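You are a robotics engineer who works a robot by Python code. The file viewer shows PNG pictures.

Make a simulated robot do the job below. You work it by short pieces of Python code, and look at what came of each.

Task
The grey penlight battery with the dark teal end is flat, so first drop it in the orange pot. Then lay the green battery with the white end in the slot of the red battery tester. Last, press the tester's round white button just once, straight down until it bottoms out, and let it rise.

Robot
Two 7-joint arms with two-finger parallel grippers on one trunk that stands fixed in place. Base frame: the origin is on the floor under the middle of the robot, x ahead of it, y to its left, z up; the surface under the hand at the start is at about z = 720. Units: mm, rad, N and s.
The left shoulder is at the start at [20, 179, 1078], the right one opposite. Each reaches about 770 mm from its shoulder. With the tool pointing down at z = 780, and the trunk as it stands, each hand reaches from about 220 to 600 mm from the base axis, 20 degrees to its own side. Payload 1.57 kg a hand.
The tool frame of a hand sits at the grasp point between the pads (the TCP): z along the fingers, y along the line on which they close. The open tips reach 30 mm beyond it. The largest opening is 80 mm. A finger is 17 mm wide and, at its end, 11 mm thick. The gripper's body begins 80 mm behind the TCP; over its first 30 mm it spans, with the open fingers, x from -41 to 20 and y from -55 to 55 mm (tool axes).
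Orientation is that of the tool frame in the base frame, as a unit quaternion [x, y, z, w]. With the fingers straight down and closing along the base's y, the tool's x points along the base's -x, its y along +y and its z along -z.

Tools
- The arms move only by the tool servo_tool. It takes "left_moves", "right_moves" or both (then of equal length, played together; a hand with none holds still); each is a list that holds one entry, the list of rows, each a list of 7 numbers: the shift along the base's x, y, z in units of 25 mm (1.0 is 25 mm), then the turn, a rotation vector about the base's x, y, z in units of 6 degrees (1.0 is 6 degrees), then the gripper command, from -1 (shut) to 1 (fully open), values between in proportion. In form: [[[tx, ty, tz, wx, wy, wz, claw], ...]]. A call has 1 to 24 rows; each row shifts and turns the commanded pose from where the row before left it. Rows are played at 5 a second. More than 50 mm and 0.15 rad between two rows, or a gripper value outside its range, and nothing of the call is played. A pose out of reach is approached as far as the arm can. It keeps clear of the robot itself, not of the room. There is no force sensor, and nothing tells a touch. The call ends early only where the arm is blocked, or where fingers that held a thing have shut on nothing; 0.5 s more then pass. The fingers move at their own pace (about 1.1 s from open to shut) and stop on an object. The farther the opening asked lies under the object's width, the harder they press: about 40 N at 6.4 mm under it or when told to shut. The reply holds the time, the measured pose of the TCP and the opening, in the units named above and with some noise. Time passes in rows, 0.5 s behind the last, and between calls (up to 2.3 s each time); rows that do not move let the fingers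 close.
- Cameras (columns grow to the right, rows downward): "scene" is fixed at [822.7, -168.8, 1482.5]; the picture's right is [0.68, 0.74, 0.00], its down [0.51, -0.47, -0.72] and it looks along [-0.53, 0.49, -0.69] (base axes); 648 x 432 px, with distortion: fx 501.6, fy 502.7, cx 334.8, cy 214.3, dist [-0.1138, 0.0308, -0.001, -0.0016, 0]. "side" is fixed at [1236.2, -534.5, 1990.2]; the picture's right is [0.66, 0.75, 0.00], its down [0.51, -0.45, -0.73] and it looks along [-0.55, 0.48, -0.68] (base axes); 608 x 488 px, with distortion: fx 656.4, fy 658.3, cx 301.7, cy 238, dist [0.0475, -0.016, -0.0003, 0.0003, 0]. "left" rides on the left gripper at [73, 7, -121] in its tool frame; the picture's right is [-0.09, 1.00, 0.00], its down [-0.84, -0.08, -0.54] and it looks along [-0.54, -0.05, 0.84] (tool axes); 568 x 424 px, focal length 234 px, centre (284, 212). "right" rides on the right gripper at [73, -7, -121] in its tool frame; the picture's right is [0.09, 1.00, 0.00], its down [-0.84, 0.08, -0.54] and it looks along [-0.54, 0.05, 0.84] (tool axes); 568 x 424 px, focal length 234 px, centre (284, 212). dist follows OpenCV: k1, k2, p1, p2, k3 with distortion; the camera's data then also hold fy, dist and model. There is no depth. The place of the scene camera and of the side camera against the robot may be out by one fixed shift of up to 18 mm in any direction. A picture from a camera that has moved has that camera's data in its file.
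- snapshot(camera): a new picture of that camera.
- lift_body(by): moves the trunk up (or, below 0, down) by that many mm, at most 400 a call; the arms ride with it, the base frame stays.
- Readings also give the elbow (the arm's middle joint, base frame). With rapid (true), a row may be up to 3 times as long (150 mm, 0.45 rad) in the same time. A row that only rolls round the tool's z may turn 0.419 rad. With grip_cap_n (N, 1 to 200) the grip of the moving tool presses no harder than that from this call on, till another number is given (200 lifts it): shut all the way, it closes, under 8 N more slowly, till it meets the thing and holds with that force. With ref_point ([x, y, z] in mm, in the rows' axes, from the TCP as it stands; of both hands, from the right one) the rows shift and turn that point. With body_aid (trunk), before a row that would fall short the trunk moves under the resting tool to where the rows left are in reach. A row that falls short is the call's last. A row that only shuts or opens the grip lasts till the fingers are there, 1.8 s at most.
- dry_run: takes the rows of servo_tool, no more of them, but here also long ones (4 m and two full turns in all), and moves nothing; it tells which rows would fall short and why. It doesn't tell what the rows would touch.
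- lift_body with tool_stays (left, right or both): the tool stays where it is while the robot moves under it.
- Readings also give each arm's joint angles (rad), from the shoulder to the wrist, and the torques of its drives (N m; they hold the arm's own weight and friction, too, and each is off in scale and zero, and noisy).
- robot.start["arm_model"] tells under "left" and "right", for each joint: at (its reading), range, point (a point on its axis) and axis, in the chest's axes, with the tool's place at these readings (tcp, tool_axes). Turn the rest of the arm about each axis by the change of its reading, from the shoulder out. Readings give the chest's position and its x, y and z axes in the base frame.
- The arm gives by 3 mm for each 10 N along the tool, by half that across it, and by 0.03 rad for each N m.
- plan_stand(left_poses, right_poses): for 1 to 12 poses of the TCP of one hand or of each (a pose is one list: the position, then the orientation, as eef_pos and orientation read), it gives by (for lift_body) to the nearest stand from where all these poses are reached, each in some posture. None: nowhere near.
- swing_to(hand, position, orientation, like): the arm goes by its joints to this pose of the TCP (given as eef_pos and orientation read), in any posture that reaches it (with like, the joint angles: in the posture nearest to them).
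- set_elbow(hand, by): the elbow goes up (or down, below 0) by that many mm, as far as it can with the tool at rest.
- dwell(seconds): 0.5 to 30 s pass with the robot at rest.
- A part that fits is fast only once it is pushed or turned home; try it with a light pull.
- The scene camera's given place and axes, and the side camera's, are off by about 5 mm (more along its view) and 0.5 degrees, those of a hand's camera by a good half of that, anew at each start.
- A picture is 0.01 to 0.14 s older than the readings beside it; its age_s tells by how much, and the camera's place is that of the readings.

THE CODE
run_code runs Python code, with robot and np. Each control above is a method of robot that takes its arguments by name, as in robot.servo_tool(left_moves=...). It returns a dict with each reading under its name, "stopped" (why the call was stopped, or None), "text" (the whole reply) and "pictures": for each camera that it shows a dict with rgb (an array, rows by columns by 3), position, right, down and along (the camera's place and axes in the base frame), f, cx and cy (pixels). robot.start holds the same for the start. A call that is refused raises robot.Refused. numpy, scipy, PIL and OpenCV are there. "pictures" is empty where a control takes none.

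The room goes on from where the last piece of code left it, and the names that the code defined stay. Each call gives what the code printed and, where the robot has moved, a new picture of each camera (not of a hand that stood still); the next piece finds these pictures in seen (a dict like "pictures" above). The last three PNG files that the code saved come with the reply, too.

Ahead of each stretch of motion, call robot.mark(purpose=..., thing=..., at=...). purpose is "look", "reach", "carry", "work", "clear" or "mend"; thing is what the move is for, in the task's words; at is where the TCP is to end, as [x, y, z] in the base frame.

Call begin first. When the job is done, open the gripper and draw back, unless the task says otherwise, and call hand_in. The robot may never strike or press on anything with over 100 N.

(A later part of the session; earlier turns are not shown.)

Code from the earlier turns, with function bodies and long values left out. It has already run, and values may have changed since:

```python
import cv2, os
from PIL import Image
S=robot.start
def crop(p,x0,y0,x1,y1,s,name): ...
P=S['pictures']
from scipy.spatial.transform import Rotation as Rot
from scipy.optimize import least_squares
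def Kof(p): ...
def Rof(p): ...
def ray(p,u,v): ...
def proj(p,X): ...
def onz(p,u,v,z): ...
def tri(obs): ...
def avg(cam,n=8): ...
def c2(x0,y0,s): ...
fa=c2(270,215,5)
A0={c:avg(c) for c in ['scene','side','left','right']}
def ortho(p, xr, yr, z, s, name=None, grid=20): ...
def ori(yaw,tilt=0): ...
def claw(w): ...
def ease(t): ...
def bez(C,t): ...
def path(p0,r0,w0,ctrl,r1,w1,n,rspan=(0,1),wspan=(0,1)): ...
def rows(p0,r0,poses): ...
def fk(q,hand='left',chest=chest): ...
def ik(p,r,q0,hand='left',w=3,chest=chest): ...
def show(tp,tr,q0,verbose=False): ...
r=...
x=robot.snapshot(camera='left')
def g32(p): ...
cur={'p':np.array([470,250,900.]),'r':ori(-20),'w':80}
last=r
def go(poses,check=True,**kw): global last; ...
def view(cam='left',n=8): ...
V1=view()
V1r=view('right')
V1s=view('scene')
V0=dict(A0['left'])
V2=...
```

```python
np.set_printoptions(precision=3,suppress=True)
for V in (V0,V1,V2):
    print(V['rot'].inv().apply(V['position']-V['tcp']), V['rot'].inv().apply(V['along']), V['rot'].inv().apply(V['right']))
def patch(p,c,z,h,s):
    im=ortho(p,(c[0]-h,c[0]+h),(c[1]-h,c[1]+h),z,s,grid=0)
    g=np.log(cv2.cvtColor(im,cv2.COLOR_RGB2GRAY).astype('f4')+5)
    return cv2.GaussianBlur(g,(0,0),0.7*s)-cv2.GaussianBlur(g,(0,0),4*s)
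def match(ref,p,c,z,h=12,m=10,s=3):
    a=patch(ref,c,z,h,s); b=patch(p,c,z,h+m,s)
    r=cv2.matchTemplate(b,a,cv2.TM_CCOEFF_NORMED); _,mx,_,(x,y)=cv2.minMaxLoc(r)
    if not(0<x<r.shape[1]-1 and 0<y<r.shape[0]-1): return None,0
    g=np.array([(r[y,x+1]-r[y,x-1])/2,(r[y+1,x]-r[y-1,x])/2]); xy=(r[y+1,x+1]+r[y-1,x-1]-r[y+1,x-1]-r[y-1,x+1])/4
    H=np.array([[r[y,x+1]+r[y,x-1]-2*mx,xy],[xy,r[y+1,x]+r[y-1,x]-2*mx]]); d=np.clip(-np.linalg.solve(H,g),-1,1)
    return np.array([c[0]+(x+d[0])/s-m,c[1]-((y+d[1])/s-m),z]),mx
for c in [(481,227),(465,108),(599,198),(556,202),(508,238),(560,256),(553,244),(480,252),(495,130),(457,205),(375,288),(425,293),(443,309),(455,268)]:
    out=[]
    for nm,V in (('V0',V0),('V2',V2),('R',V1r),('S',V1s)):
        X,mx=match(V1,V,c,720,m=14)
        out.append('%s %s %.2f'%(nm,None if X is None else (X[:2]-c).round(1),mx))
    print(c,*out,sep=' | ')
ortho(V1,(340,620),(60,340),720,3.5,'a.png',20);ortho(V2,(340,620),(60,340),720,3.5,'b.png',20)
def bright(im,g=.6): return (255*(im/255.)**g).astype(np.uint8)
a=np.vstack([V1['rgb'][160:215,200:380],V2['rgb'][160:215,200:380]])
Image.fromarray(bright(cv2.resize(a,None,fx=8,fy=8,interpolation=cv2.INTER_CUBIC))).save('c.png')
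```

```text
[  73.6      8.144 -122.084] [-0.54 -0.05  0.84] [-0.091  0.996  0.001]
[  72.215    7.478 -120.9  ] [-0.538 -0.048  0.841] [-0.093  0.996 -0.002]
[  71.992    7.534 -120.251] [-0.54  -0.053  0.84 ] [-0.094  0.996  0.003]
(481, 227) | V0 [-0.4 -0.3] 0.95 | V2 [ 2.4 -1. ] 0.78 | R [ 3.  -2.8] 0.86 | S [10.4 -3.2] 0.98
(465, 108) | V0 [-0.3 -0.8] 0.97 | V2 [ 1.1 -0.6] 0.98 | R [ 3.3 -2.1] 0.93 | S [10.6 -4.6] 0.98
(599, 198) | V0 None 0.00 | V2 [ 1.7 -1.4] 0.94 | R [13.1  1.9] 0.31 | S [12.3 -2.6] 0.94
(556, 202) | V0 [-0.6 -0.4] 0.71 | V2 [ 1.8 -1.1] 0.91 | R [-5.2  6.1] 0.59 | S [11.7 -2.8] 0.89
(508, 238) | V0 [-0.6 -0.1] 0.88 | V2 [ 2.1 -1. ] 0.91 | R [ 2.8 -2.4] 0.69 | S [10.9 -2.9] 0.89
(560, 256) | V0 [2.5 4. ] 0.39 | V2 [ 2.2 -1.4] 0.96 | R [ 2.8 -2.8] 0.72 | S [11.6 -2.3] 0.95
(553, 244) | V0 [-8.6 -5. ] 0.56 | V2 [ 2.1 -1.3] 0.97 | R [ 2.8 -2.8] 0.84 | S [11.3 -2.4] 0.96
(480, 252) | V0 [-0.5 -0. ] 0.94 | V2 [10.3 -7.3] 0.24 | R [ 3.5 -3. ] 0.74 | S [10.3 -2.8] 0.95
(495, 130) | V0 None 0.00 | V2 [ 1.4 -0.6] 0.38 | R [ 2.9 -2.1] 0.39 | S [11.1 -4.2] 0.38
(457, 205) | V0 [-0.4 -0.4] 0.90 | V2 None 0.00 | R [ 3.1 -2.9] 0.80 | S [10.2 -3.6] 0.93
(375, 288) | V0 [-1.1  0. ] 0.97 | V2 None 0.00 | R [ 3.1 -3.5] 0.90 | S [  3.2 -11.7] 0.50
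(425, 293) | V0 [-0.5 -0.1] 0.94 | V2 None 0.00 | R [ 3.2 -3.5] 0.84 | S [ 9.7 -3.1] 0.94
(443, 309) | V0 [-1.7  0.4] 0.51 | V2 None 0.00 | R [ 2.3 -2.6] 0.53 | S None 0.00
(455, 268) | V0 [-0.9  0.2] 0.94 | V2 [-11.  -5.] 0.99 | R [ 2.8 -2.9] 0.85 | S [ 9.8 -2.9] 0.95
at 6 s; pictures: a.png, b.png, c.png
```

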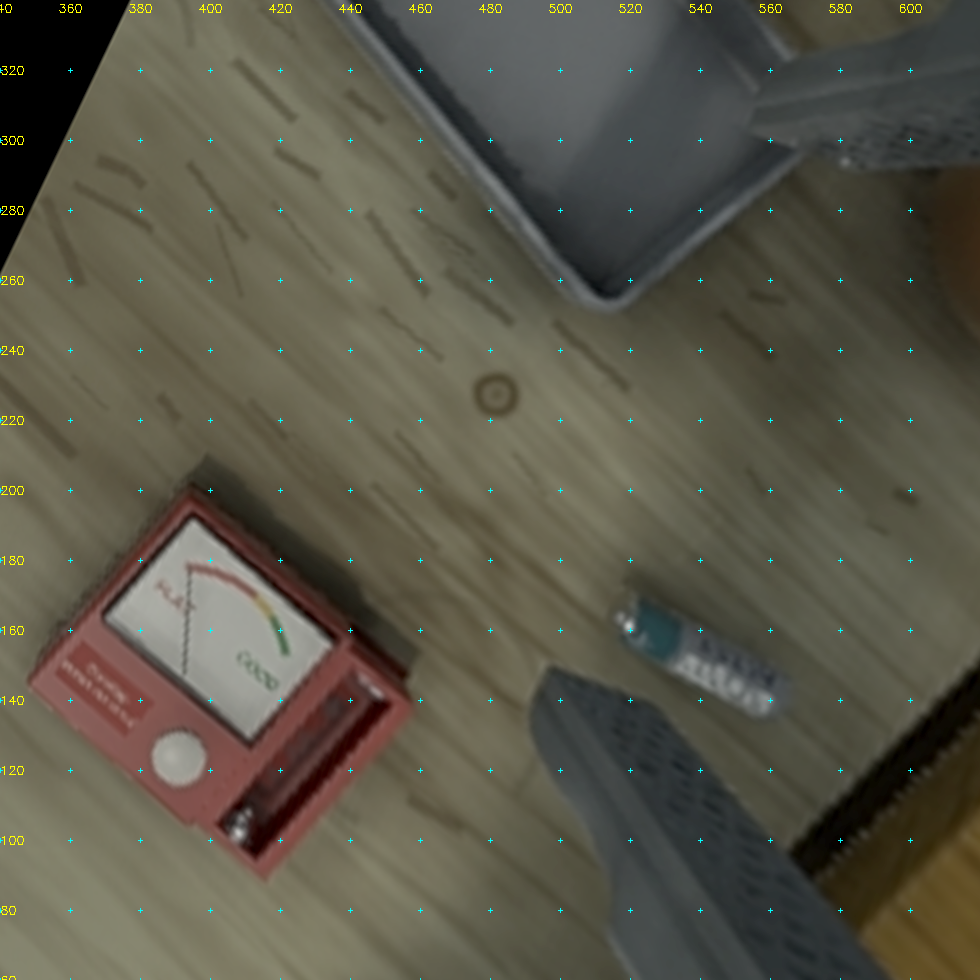

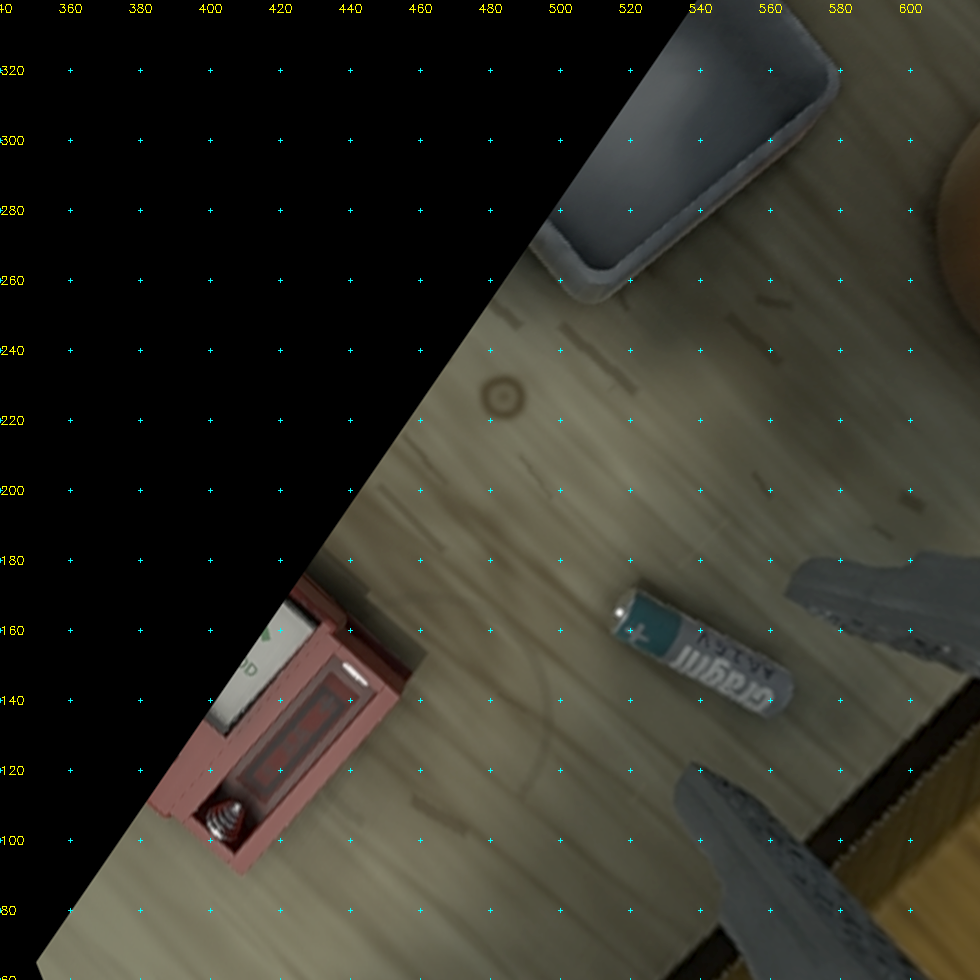

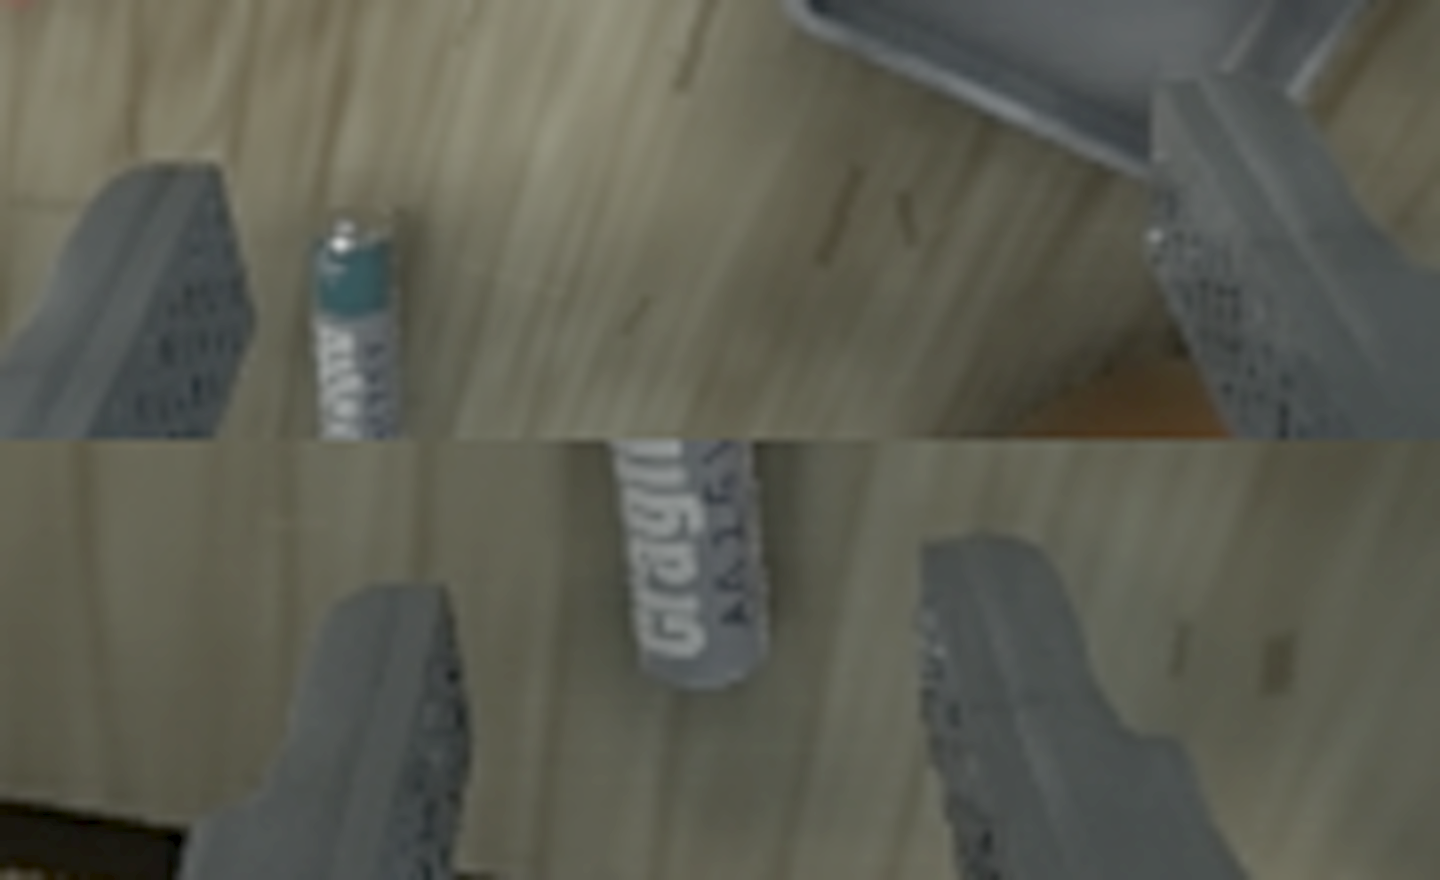

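```python
views={'V0':V0,'V1':V1,'V2':V2,'R':V1r,'S':V1s}
good={(481,227):'V0 V2 R S',(465,108):'V0 V2 R S',(599,198):'V2 S',(556,202):'V0 V2 S',(508,238):'V0 V2 S',(560,256):'V2 R S',(553,244):'V2 R S',(480,252):'V0 R S',(457,205):'V0 R S',(375,288):'V0 R',(425,293):'V0 R S',(455,268):'V0 R S',(352,218):'V0 R S',(414,314):'V0 R S',(358,270):'V0 R S',(490,148):'V2'}
tracks=[]
for c,ns in good.items():
    t={'V1':proj(V1,[*c,720])[0]}
    for n in ns.split():
        X,mx=match(V1,views[n],c,720,h=10,m=14 if n=='S' else 6)
        if mx>0.7: t[n]=proj(views[n],X)[0]
    if len(t)>1: tracks.append(t)
def adj(V,d):
    R=Rof(V); U,_,W=np.linalg.svd(R); R=U@W
    R2=Rot.from_rotvec(d[3:]).as_matrix().T@R; q=dict(V); q['position']=V['position']+R.T@d[:3]; q['right'],q['down'],q['along']=R2; return q
def bundle(views,tracks,free=[],sp=0.5,sr=0.002):
    names=list(views); nv=len(names)
    X0=[onz(views[list(t)[0]],*t[list(t)[0]],720)[:2] for t in tracks]
    F0=[tri([(views[n],*uv) for n,uv in t.items()])[0] for t in free]
    def cams(x):
        out={}
        for i,n in enumerate(names):
            d=x[7+6*i:13+6*i]+(x[:6] if n[0]=='V' else 0); out[n]=adj(views[n],d*[1,1,1,.001,.001,.001])
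        return out
    def f(x):
        C=cams(x); res=[x[:3]/2,x[3:6]/4]
        for i,n in enumerate(names):
            d=x[7+6*i:13+6*i]; s=(sp,sr*1000) if n[0]=='V' else (2.5,5) if n[0]=='R' else (12,9)
            res+= [d[:3]/s[0],d[3:]/s[1]]
        o=7+6*nv; XY=x[o:o+2*len(tracks)].reshape(-1,2); X=np.c_[XY,np.full(len(XY),x[6])]
        X=np.vstack([X,x[o+2*len(tracks):].reshape(-1,3)]); T=tracks+list(free)
        for n in names:
            idx=[j for j,t in enumerate(T) if n in t]
            if idx: res.append(((proj(C[n],X[idx])-np.array([T[j][n] for j in idx]))/np.array([.15 if j<len(tracks) else .4 for j in idx])[:,None]).ravel())
        return np.concatenate(res)
    x0=np.r_[np.zeros(6),720,np.zeros(6*nv),np.ravel(X0),np.ravel(F0)]
    s=least_squares(f,x0,loss='soft_l1'); cov=np.linalg.inv(s.jac.T@s.jac)
    print('mount',s.x[:6],'table z %.2f +- %.2f'%(s.x[6],cov[6,6]**.5),'rms',np.sqrt(np.mean(s.fun**2)))
    for i,n in enumerate(names): print(n,s.x[7+6*i:13+6*i])
    return cams(s.x),s.x
C,xb=bundle(views,tracks)
tipc=np.array([1.7,-19.2,168.2])
def tip(V): return V['position']+Rof(V).T@tipc
for n in ('V0','V1','V2'): print(n,'tip',tip(C[n]),'reading',views[n]['tcp']-[0,0,30])
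ortho(C['V2'],(500,580),(120,190),xb[6]+7,12,'a.png',10);
```

```text
mount [-0.48   0.133  0.941 -0.214  3.951 -1.466] table z 716.99 +- 2.31 rms 0.6635264462302721
V0 [-0.123  0.064 -0.014 -0.683 -1.116  0.938]
V1 [ 0.024  0.431 -0.121 -0.272  0.015  0.542]
V2 [ 0.067 -0.589  0.199  0.956  2.992 -3.344]
R [ 0.571 -0.927 -3.963  0.583 -0.408  1.565]
S [-5.31   0.7   12.344  3.688  2.861  2.664]
V0 tip [ 347.035  442.257 1084.076] reading [ 344.9  439.6 1084.3]
V1 tip [474.001 250.99  868.185] reading [469.8 249.6 869.5]
V2 tip [541.965 154.519 763.329] reading [538. 154. 766.]
at 6 s; pictures: a.png
```

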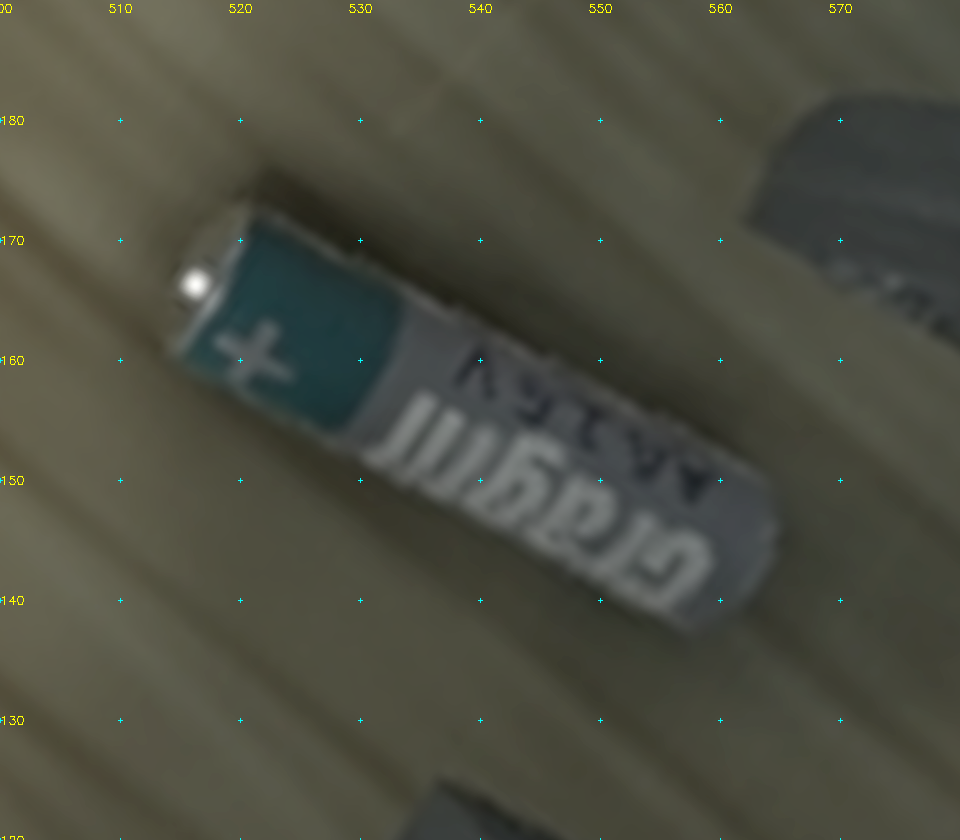

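```python
g=np.array([535.8,154.7,752])
robot.mark(purpose="reach",thing="grey penlight battery with the dark teal end",at=g.tolist())
ps=path(cur['p'],cur['r'],40,[g],ori(-28),32,5); ps.append((g,ori(-28),0))
if go(ps,grip_cap_n=20):
    V3=view(); V3r=view('right'); V3s=view('scene')
    crop(V3,220,120,360,240,7,'a.png')
    crop(V3,40,0,240,120,6,'b.png')
    crop(V2,400,130,568,310,6,'c.png')
```

```text
dry: every row is in reach
stopped None pos [536.3, 155.4, 752.2] want [535.8 154.7 752. ] rot err deg [ 0.111 -0.028 -0.239] w 13.6
q [1.286, 0.384, -1.419, 0.906, 1.333, -1.443, 0.026] tau [14.28, 0.99, 3.87, 1.4, -0.03, -0.03, 0.05] chest [-0.3, -0.8, 1077.1]
at 9 s; pictures: scene, left, side, a.png, b.png, c.png
```

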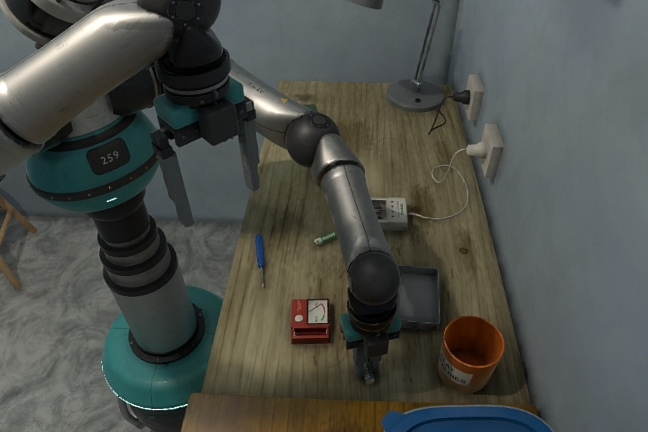

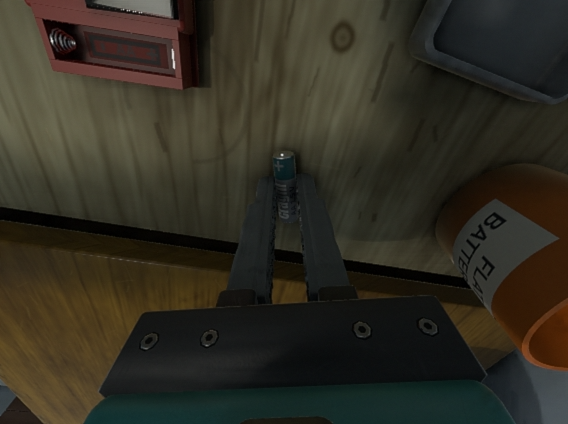

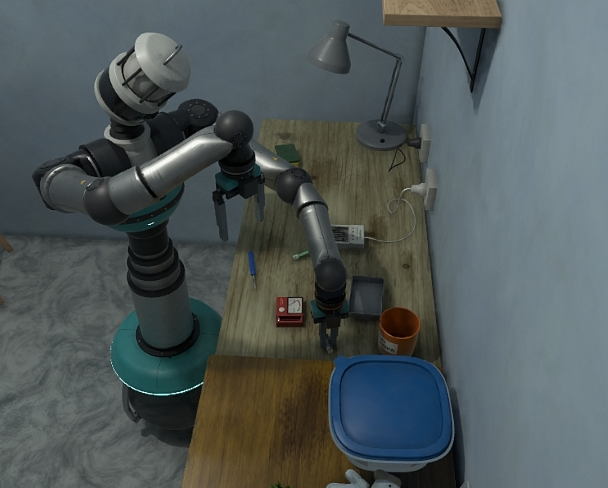

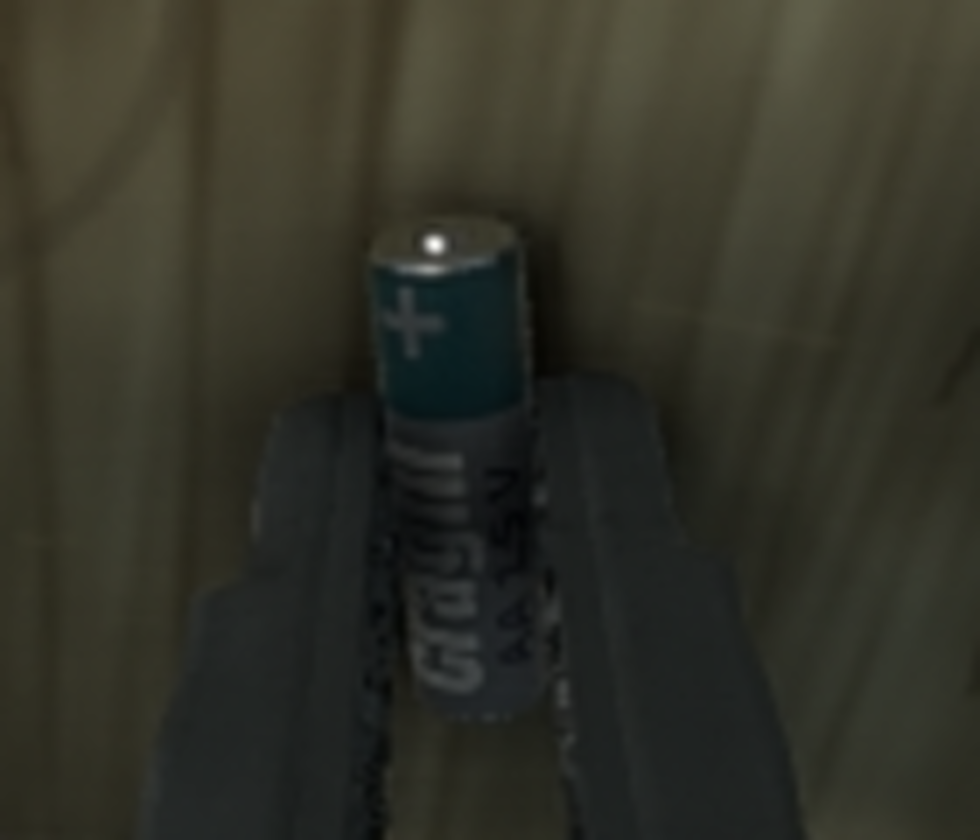

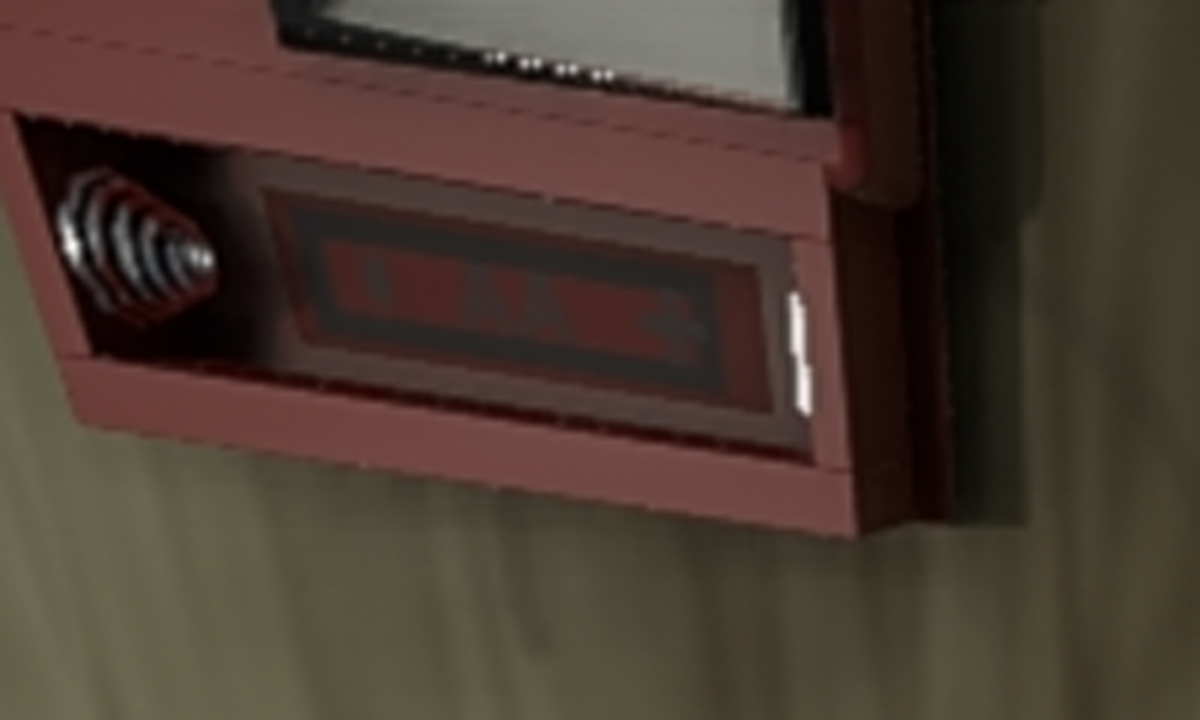

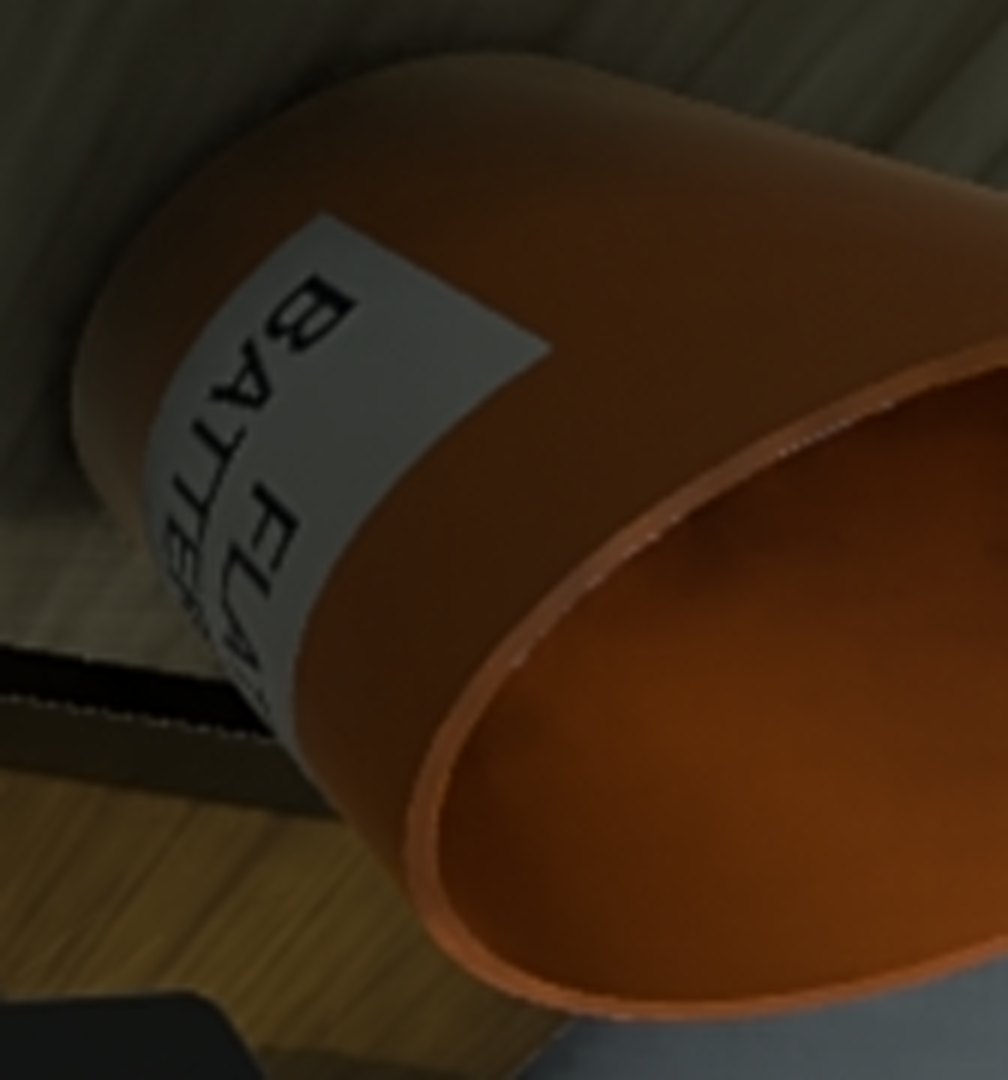

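```python
f2=c2(400,130,6); f1=c2(190,150,5)
rim=[(C['V2'],f2(*p)) for p in [(1000,357),(810,430),(650,528),(510,655),(435,770),(422,860),(460,950),(560,1000),(680,1013),(850,995),(990,948)]]
rim+=[(C['V1'],f1(*p)) for p in [(850,457),(770,485),(700,540),(678,600),(710,668),(800,708),(900,702)]]
rim+=[(C['S'],fa(*p)) for p in [(870,610),(905,535),(1000,506),(1110,550),(1167,650),(1130,733),(1030,762),(920,705)]]
def fr(x): return [np.linalg.norm(onz(c,*uv,x[2])[:2]-x[:2])-x[3] for c,uv in rim]
s=least_squares(fr,[648,280,805,46]); pot=s.x; print(pot,s.fun)
rp_=ori(8,27); tz=rp_.apply([0,0,1]); print(tz)
drop=np.array([pot[0]+3-3,pot[1]-2,pot[2]-38])-26*tz; print(drop)
above=drop-tz*20+[0,0,52]
ps=path(cur['p'],cur['r'],0,[cur['p']+[-5,0,120],above+[-50,-50,25],above],rp_,0,13,rspan=(0.15,0.95))
for p,r_,w in ps:
    b=p+r_.apply([0,0,26]); print(b.round(),'from pot axis %.0f'%np.linalg.norm(b[:2]-pot[:2]))
print(robot.dry_run(left_moves=[rows(cur['p'],cur['r'],ps+path(above,rp_,0,[drop],rp_,0,6))])['text'])
```

```text
[649.701 275.711 807.869  45.731] [-0.434 -0.118 -0.276 -0.313 -0.081 -0.379  0.117  0.054  0.151  0.981
 -0.007  0.876  0.391  0.813  0.121 -1.351 -0.781  0.464  0.701  0.509
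 -0.256 -1.232 -0.159  0.353  1.13  -1.275]
[ 0.45   0.063 -0.891]
[638.012 272.068 793.036]
[536. 155. 729.] from pot axis 166
[535. 155. 739.] from pot axis 166
[536. 156. 755.] from pot axis 165
[539. 159. 776.] from pot axis 161
[545. 166. 799.] from pot axis 152
[555. 178. 821.] from pot axis 136
[570. 196. 838.] from pot axis 113
[587. 217. 847.] from pot axis 86
[605. 236. 848.] from pot axis 60
[620. 251. 846.] from pot axis 39
[631. 263. 843.] from pot axis 23
[638. 270. 841.] from pot axis 13
[641. 272. 840.] from pot axis 10
every row is in reach
at 9 s; pictures: scene, side
```

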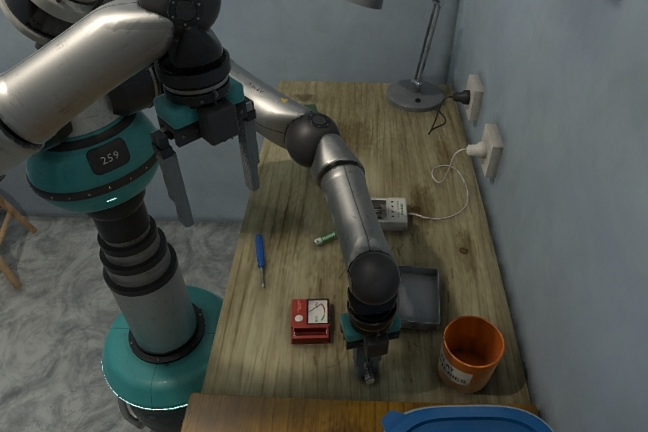

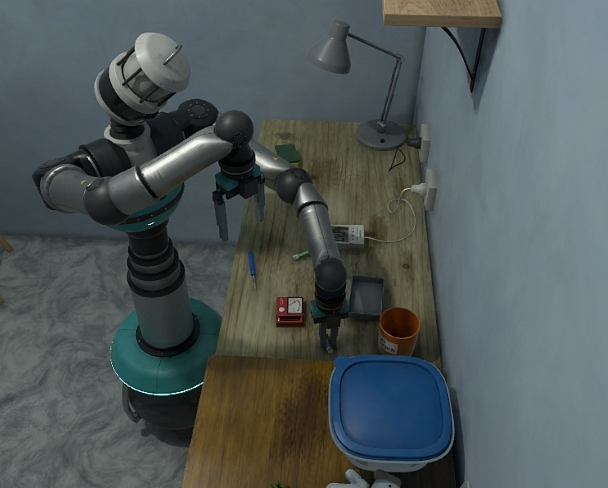

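```python
drop=np.array([643.5,273,794]); above=drop-tz*22+[0,0,48]
robot.mark(purpose="carry",thing="grey penlight battery with the dark teal end",at=drop.tolist())
ps=path(cur['p'],cur['r'],0,[cur['p']+[-5,0,120],above+[-50,-50,28],above],rp_,0,13,rspan=(0.15,0.95))[:-1]+path(above,rp_,0,[drop],rp_,0,6)
if go(ps):
    V4=view(); crop(seen['scene'] if False else avg('scene',3),400,270,530,400,6,'a.png')
```

```text
dry: every row is in reach
stopped None pos [643.3, 273.4, 794.1] want [643.5 273.  794. ] rot err deg [-0.127  0.089 -0.125] w 13.2
q [1.307, 0.483, -1.33, 0.714, 1.152, -1.031, 0.408] tau [14.64, 1.0, 3.56, 1.39, -0.14, 0.43, 0.06] chest [-0.3, -0.4, 1078.2]
at 13 s; pictures: scene, left, side, a.png
```

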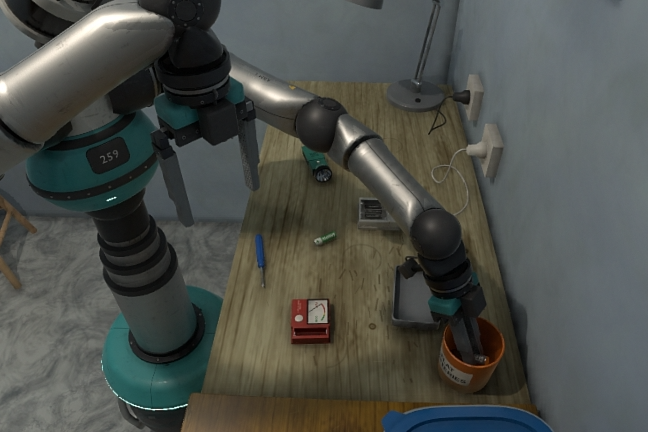

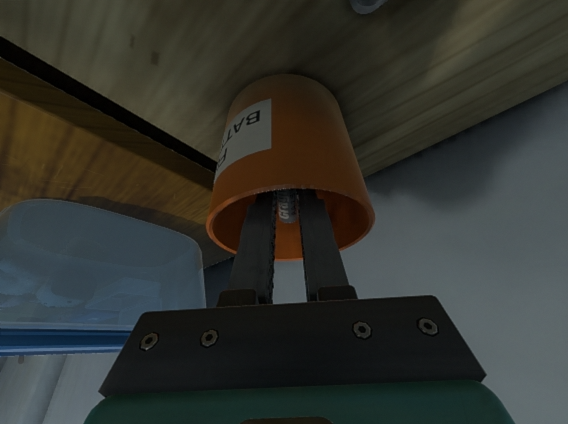

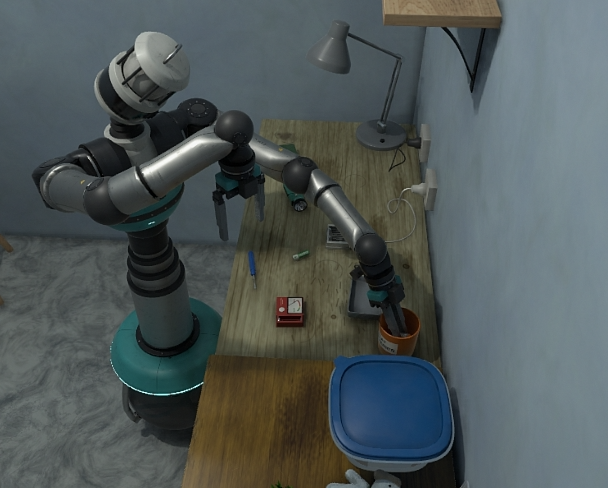

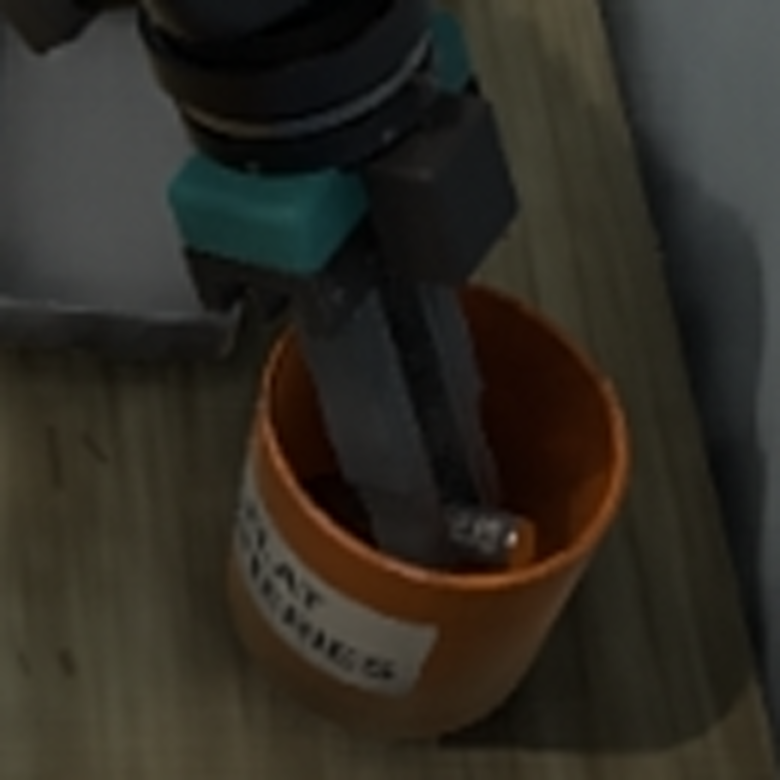

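```python
views['V3']=V3
for t in tracks:
    if 'V2' in t:
        c=onz(V2,*t['V2'],717); X,mx=match(V2,V3,c,717,h=10,m=5); print(c,mx,None if X is None else X-c)
        if mx>.8: t['V3']=proj(V3,X)[0]
for c in [(493,125),(492,205),(530,186),(470,195),(450,80),(515,135)]:
    X,mx=match(V2,V3,c,717,h=10,m=5); print(c,mx,None if X is None else X[:2]-c)
    if mx>.85: tracks.append({'V2':proj(V2,[*c,717])[0],'V3':proj(V3,X)[0]})
g1=c2(140,60,10); g2=c2(100,10,7); g3=c2(40,0,6)
free=[{'V1':g1(140,712),'V2':g2(20,110),'V3':g3(12,111)},{'V1':g1(143,838),'V2':g2(68,321),'V3':g3(92,357)},{'V1':g1(617,958),'V2':g2(696,411),'V3':g3(814,464)},{'V2':g2(683,207),'V3':g3(789,236)},
{'V1':g1(643,1002),'V2':g2(732,477),'V3':g3(858,540)},{'V1':g1(124,872),'V2':g2(48,380),'V3':g3(78,424)},{'V1':g1(334,714),'V2':g2(254,50),'V3':g3(278,45)}]
C,xb=bundle(views,tracks,free); F=xb[-3*len(free):].reshape(-1,3); print(F)
print('len',np.linalg.norm(F[2]-F[1]),np.linalg.norm(F[3]-F[0]),'w',np.linalg.norm(F[1]-F[0]),np.linalg.norm(F[3]-F[2]))
d=(F[2]-F[1]+F[3]-F[0]+F[4]-F[5]); syaw=np.degrees(np.arctan2(d[1],d[0])); sc0=F[:4].mean(0); print(syaw,sc0)
def frame(yaw): return Rot.from_euler('z',yaw,degrees=True).as_matrix()
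def local(V,o,R):
    q=dict(V); q['position']=R.T@(V['position']-o)
    for k in ('right','down','along'): q[k]=R.T@V[k]
    return q
L={n:local(C[n],sc0,frame(syaw)) for n in C}
for n in L: print(n,L[n]['position'])
print('spring tip',tri([(L['V1'],*g1(214,775)),(L['V2'],*g2(155,234)),(L['V3'],*g3(203,259))]))
print('plate',tri([(L['V1'],*g1(616,900)),(L['V2'],*g2(686,311)),(L['V3'],*g3(800,353))]))
Image.fromarray(np.vstack([ortho(L[n],(-40,40),(-16,16),0,13,grid=5) for n in ('V1','V2','V3')])).save('a.png')
Image.fromarray(np.vstack([ortho(L[n],(-40,40),(-16,16),-6,13,grid=5) for n in ('V1','V2','V3')])).save('b.png')
Image.fromarray(bright(np.hstack([cv2.resize(V3['rgb'][12:68,36:92],None,fx=12,fy=12,interpolation=cv2.INTER_CUBIC),cv2.resize(V2['rgb'][20:62,97:139],None,fx=16,fy=16,interpolation=cv2.INTER_CUBIC)]),.5)).save('c.png')
```

```text
[483.177 226.708 717.   ] 0.7972480654716492 [0.06  0.779 0.   ]
[465.757 106.144 717.   ] 0.9830297231674194 [0.386 0.751 0.   ]
[602.649 196.649 717.   ] 0.9743260741233826 [0.157 1.919 0.   ]
[558.964 200.942 717.   ] 0.9086521863937378 [-0.081  1.702  0.   ]
[510.44  237.685 717.   ] 0.9419040679931641 [-0.672  1.409  0.   ]
[563.388 255.533 717.   ] 0.970906674861908 [-0.317  1.753  0.   ]
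[556.038 243.577 717.   ] 0.9265608191490173 [-0.313  1.675  0.   ]
(493, 125) 0.9305016398429871 [0.524 0.954]
(492, 205) 0.9737946391105652 [-0.105  0.95 ]
(530, 186) 0 None
(470, 195) 0.9754295945167542 [-0.308  0.943]
(450, 80) 0.9109491109848022 [-0.666  1.696]
(515, 135) 0.8775306344032288 [-1.146  2.206]
mount [-0.86   0.142  0.949  0.055  3.23  -1.684] table z 717.69 +- 2.22 rms 1.3458392148968603
V0 [-0.159  0.066  0.059 -0.621 -0.551  0.483]
V1 [ 0.096  0.588 -0.333 -0.156  0.632 -0.068]
V2 [ 0.066 -0.324  0.05   2.069  4.448 -3.755]
R [ 0.633 -0.919 -3.95   0.622 -0.268  0.941]
S [-4.937  0.583 13.437  3.789  2.016  2.292]
V3 [-0.057 -0.176  0.248 -0.717 -1.636  1.117]
[[402.578 114.168 736.096]
 [414.183 104.159 736.322]
 [450.993 146.461 735.996]
 [439.577 156.767 737.076]
 [456.901 145.428 736.065]
 [416.24   99.061 736.878]
 [412.226 135.078 738.297]]
len 56.07594771530432 56.43141212393951 w 15.326786396114475 15.417560384628393
48.91067390969454 [426.833 130.389 736.372]
V0 [136.378 324.458 499.293]
V1 [ 98.45  115.049 283.802]
V2 [ 82.707   3.343 178.894]
R [-149.851    6.11   497.448]
S [  29.97  -485.565  736.429]
V3 [ 80.229   6.298 134.501]
spring tip (array([-22.61 ,  -0.204,  -7.174]), [array([ 0.2, -0.1]), array([0.1, 0.4]), array([-0.7, -0.1])])
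plate (array([27.67 ,  0.093, -0.067]), [array([ 0.2, -0. ]), array([-0.1,  0.2]), array([-0.5, -0.2])])
at 13 s; pictures: a.png, b.png, c.png
```

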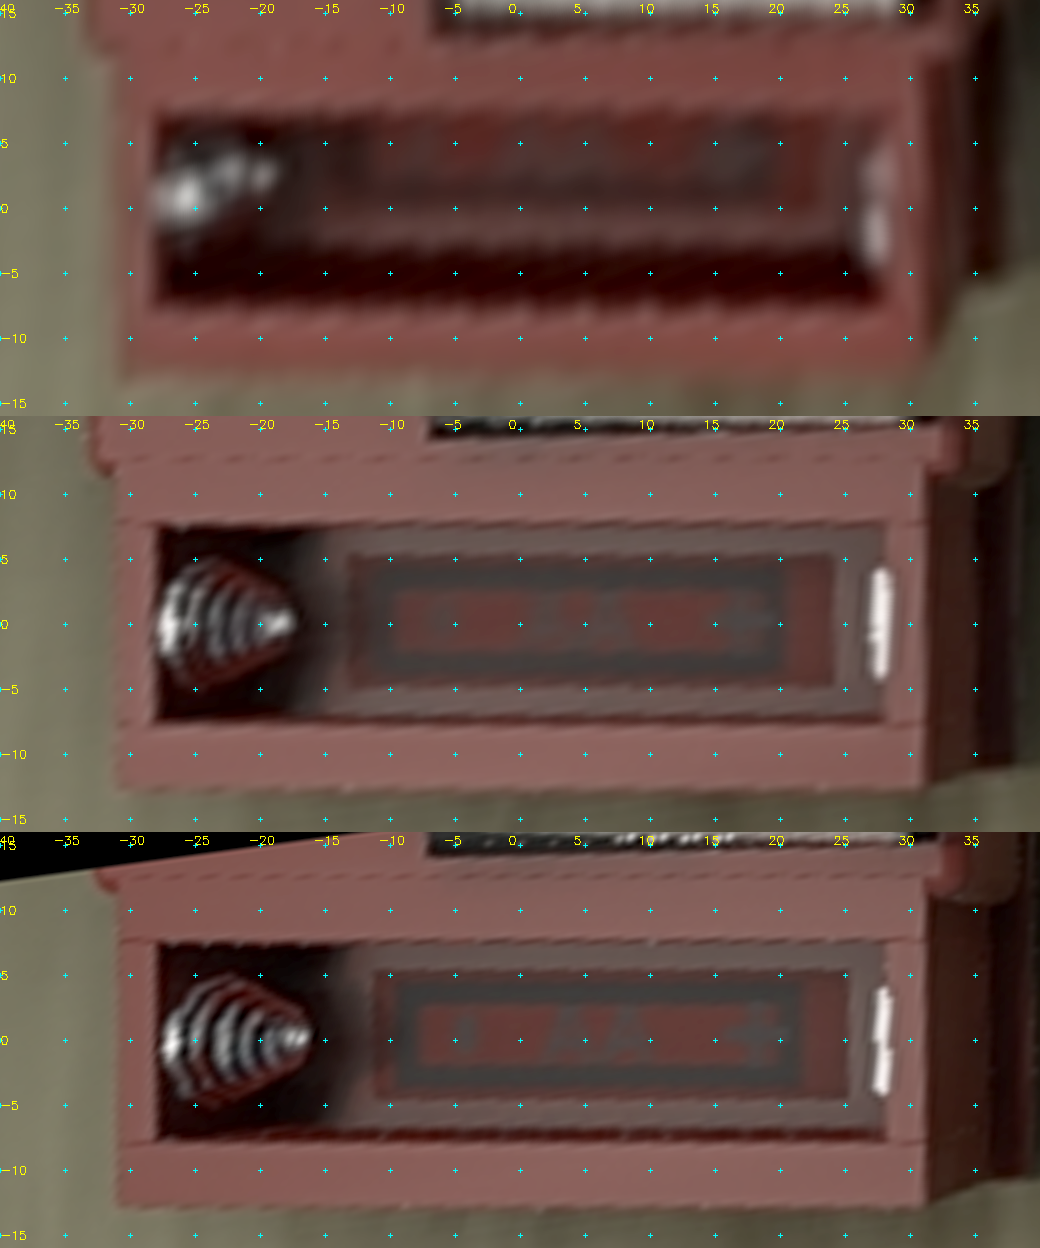

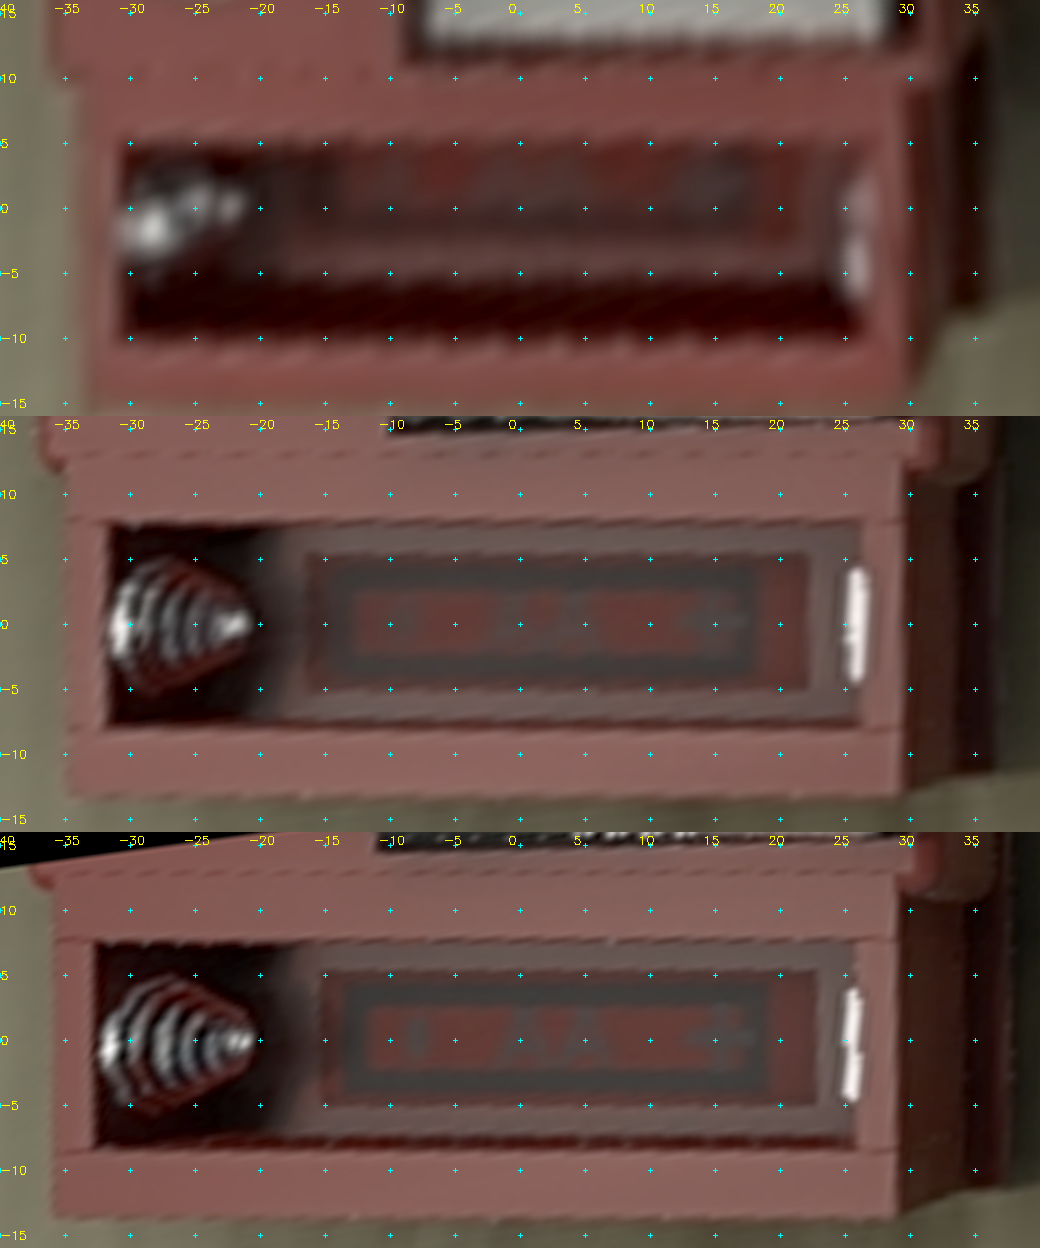

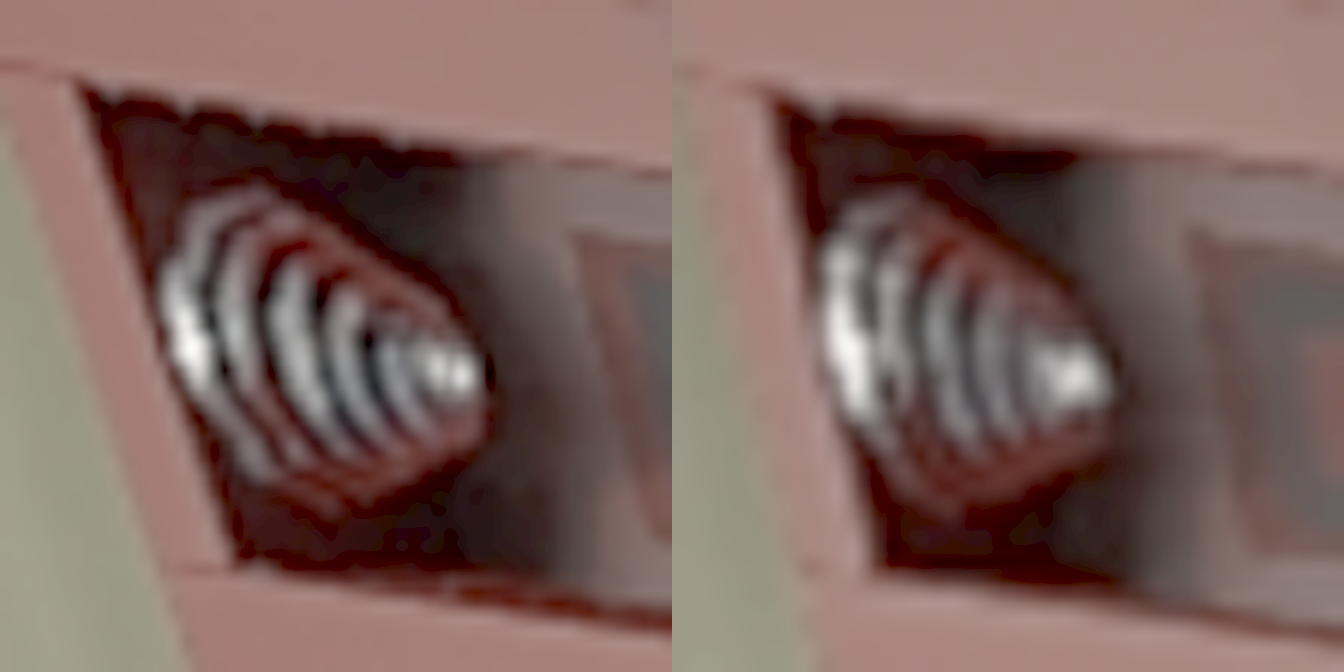

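```python
tracks=tracks[:-2]
C,xb=bundle(views,tracks,free); F=xb[-3*len(free):].reshape(-1,3); print(F[:4].mean(0))
for n in ('V2','V3'): print(n,'tip',tip(C[n]),'reading',views[n]['tcp']-[0,0,30])
Image.fromarray(np.hstack([ortho(C[n],(245,295),(265,340),xb[6]+7.2,9,grid=10) for n in ('V0','R','S')])).save('a.png')
ortho(C['V3'],(500,580),(120,190),xb[6]+7.2,12,'b.png',10);
```

```text
mount [-0.873  0.137  0.935  0.073  3.263 -1.643] table z 717.67 +- 2.21 rms 0.651324789415671
V0 [-0.16   0.069  0.055 -0.639 -0.558  0.438]
V1 [ 0.095  0.602 -0.32  -0.158  0.647 -0.161]
V2 [ 0.091 -0.377  0.038  1.577  4.552 -4.169]
R [ 0.604 -0.942 -3.965  0.573 -0.245  0.923]
S [-4.945  0.483 13.362  3.68   2.005  2.262]
V3 [-0.082 -0.15   0.258 -0.466 -1.657  1.416]
[426.858 130.435 736.494]
V2 tip [541.786 154.348 763.521] reading [538. 154. 766.]
V3 tip [538.902 155.523 719.232] reading [536.3 155.4 722.2]
at 13 s; pictures: a.png, b.png
```

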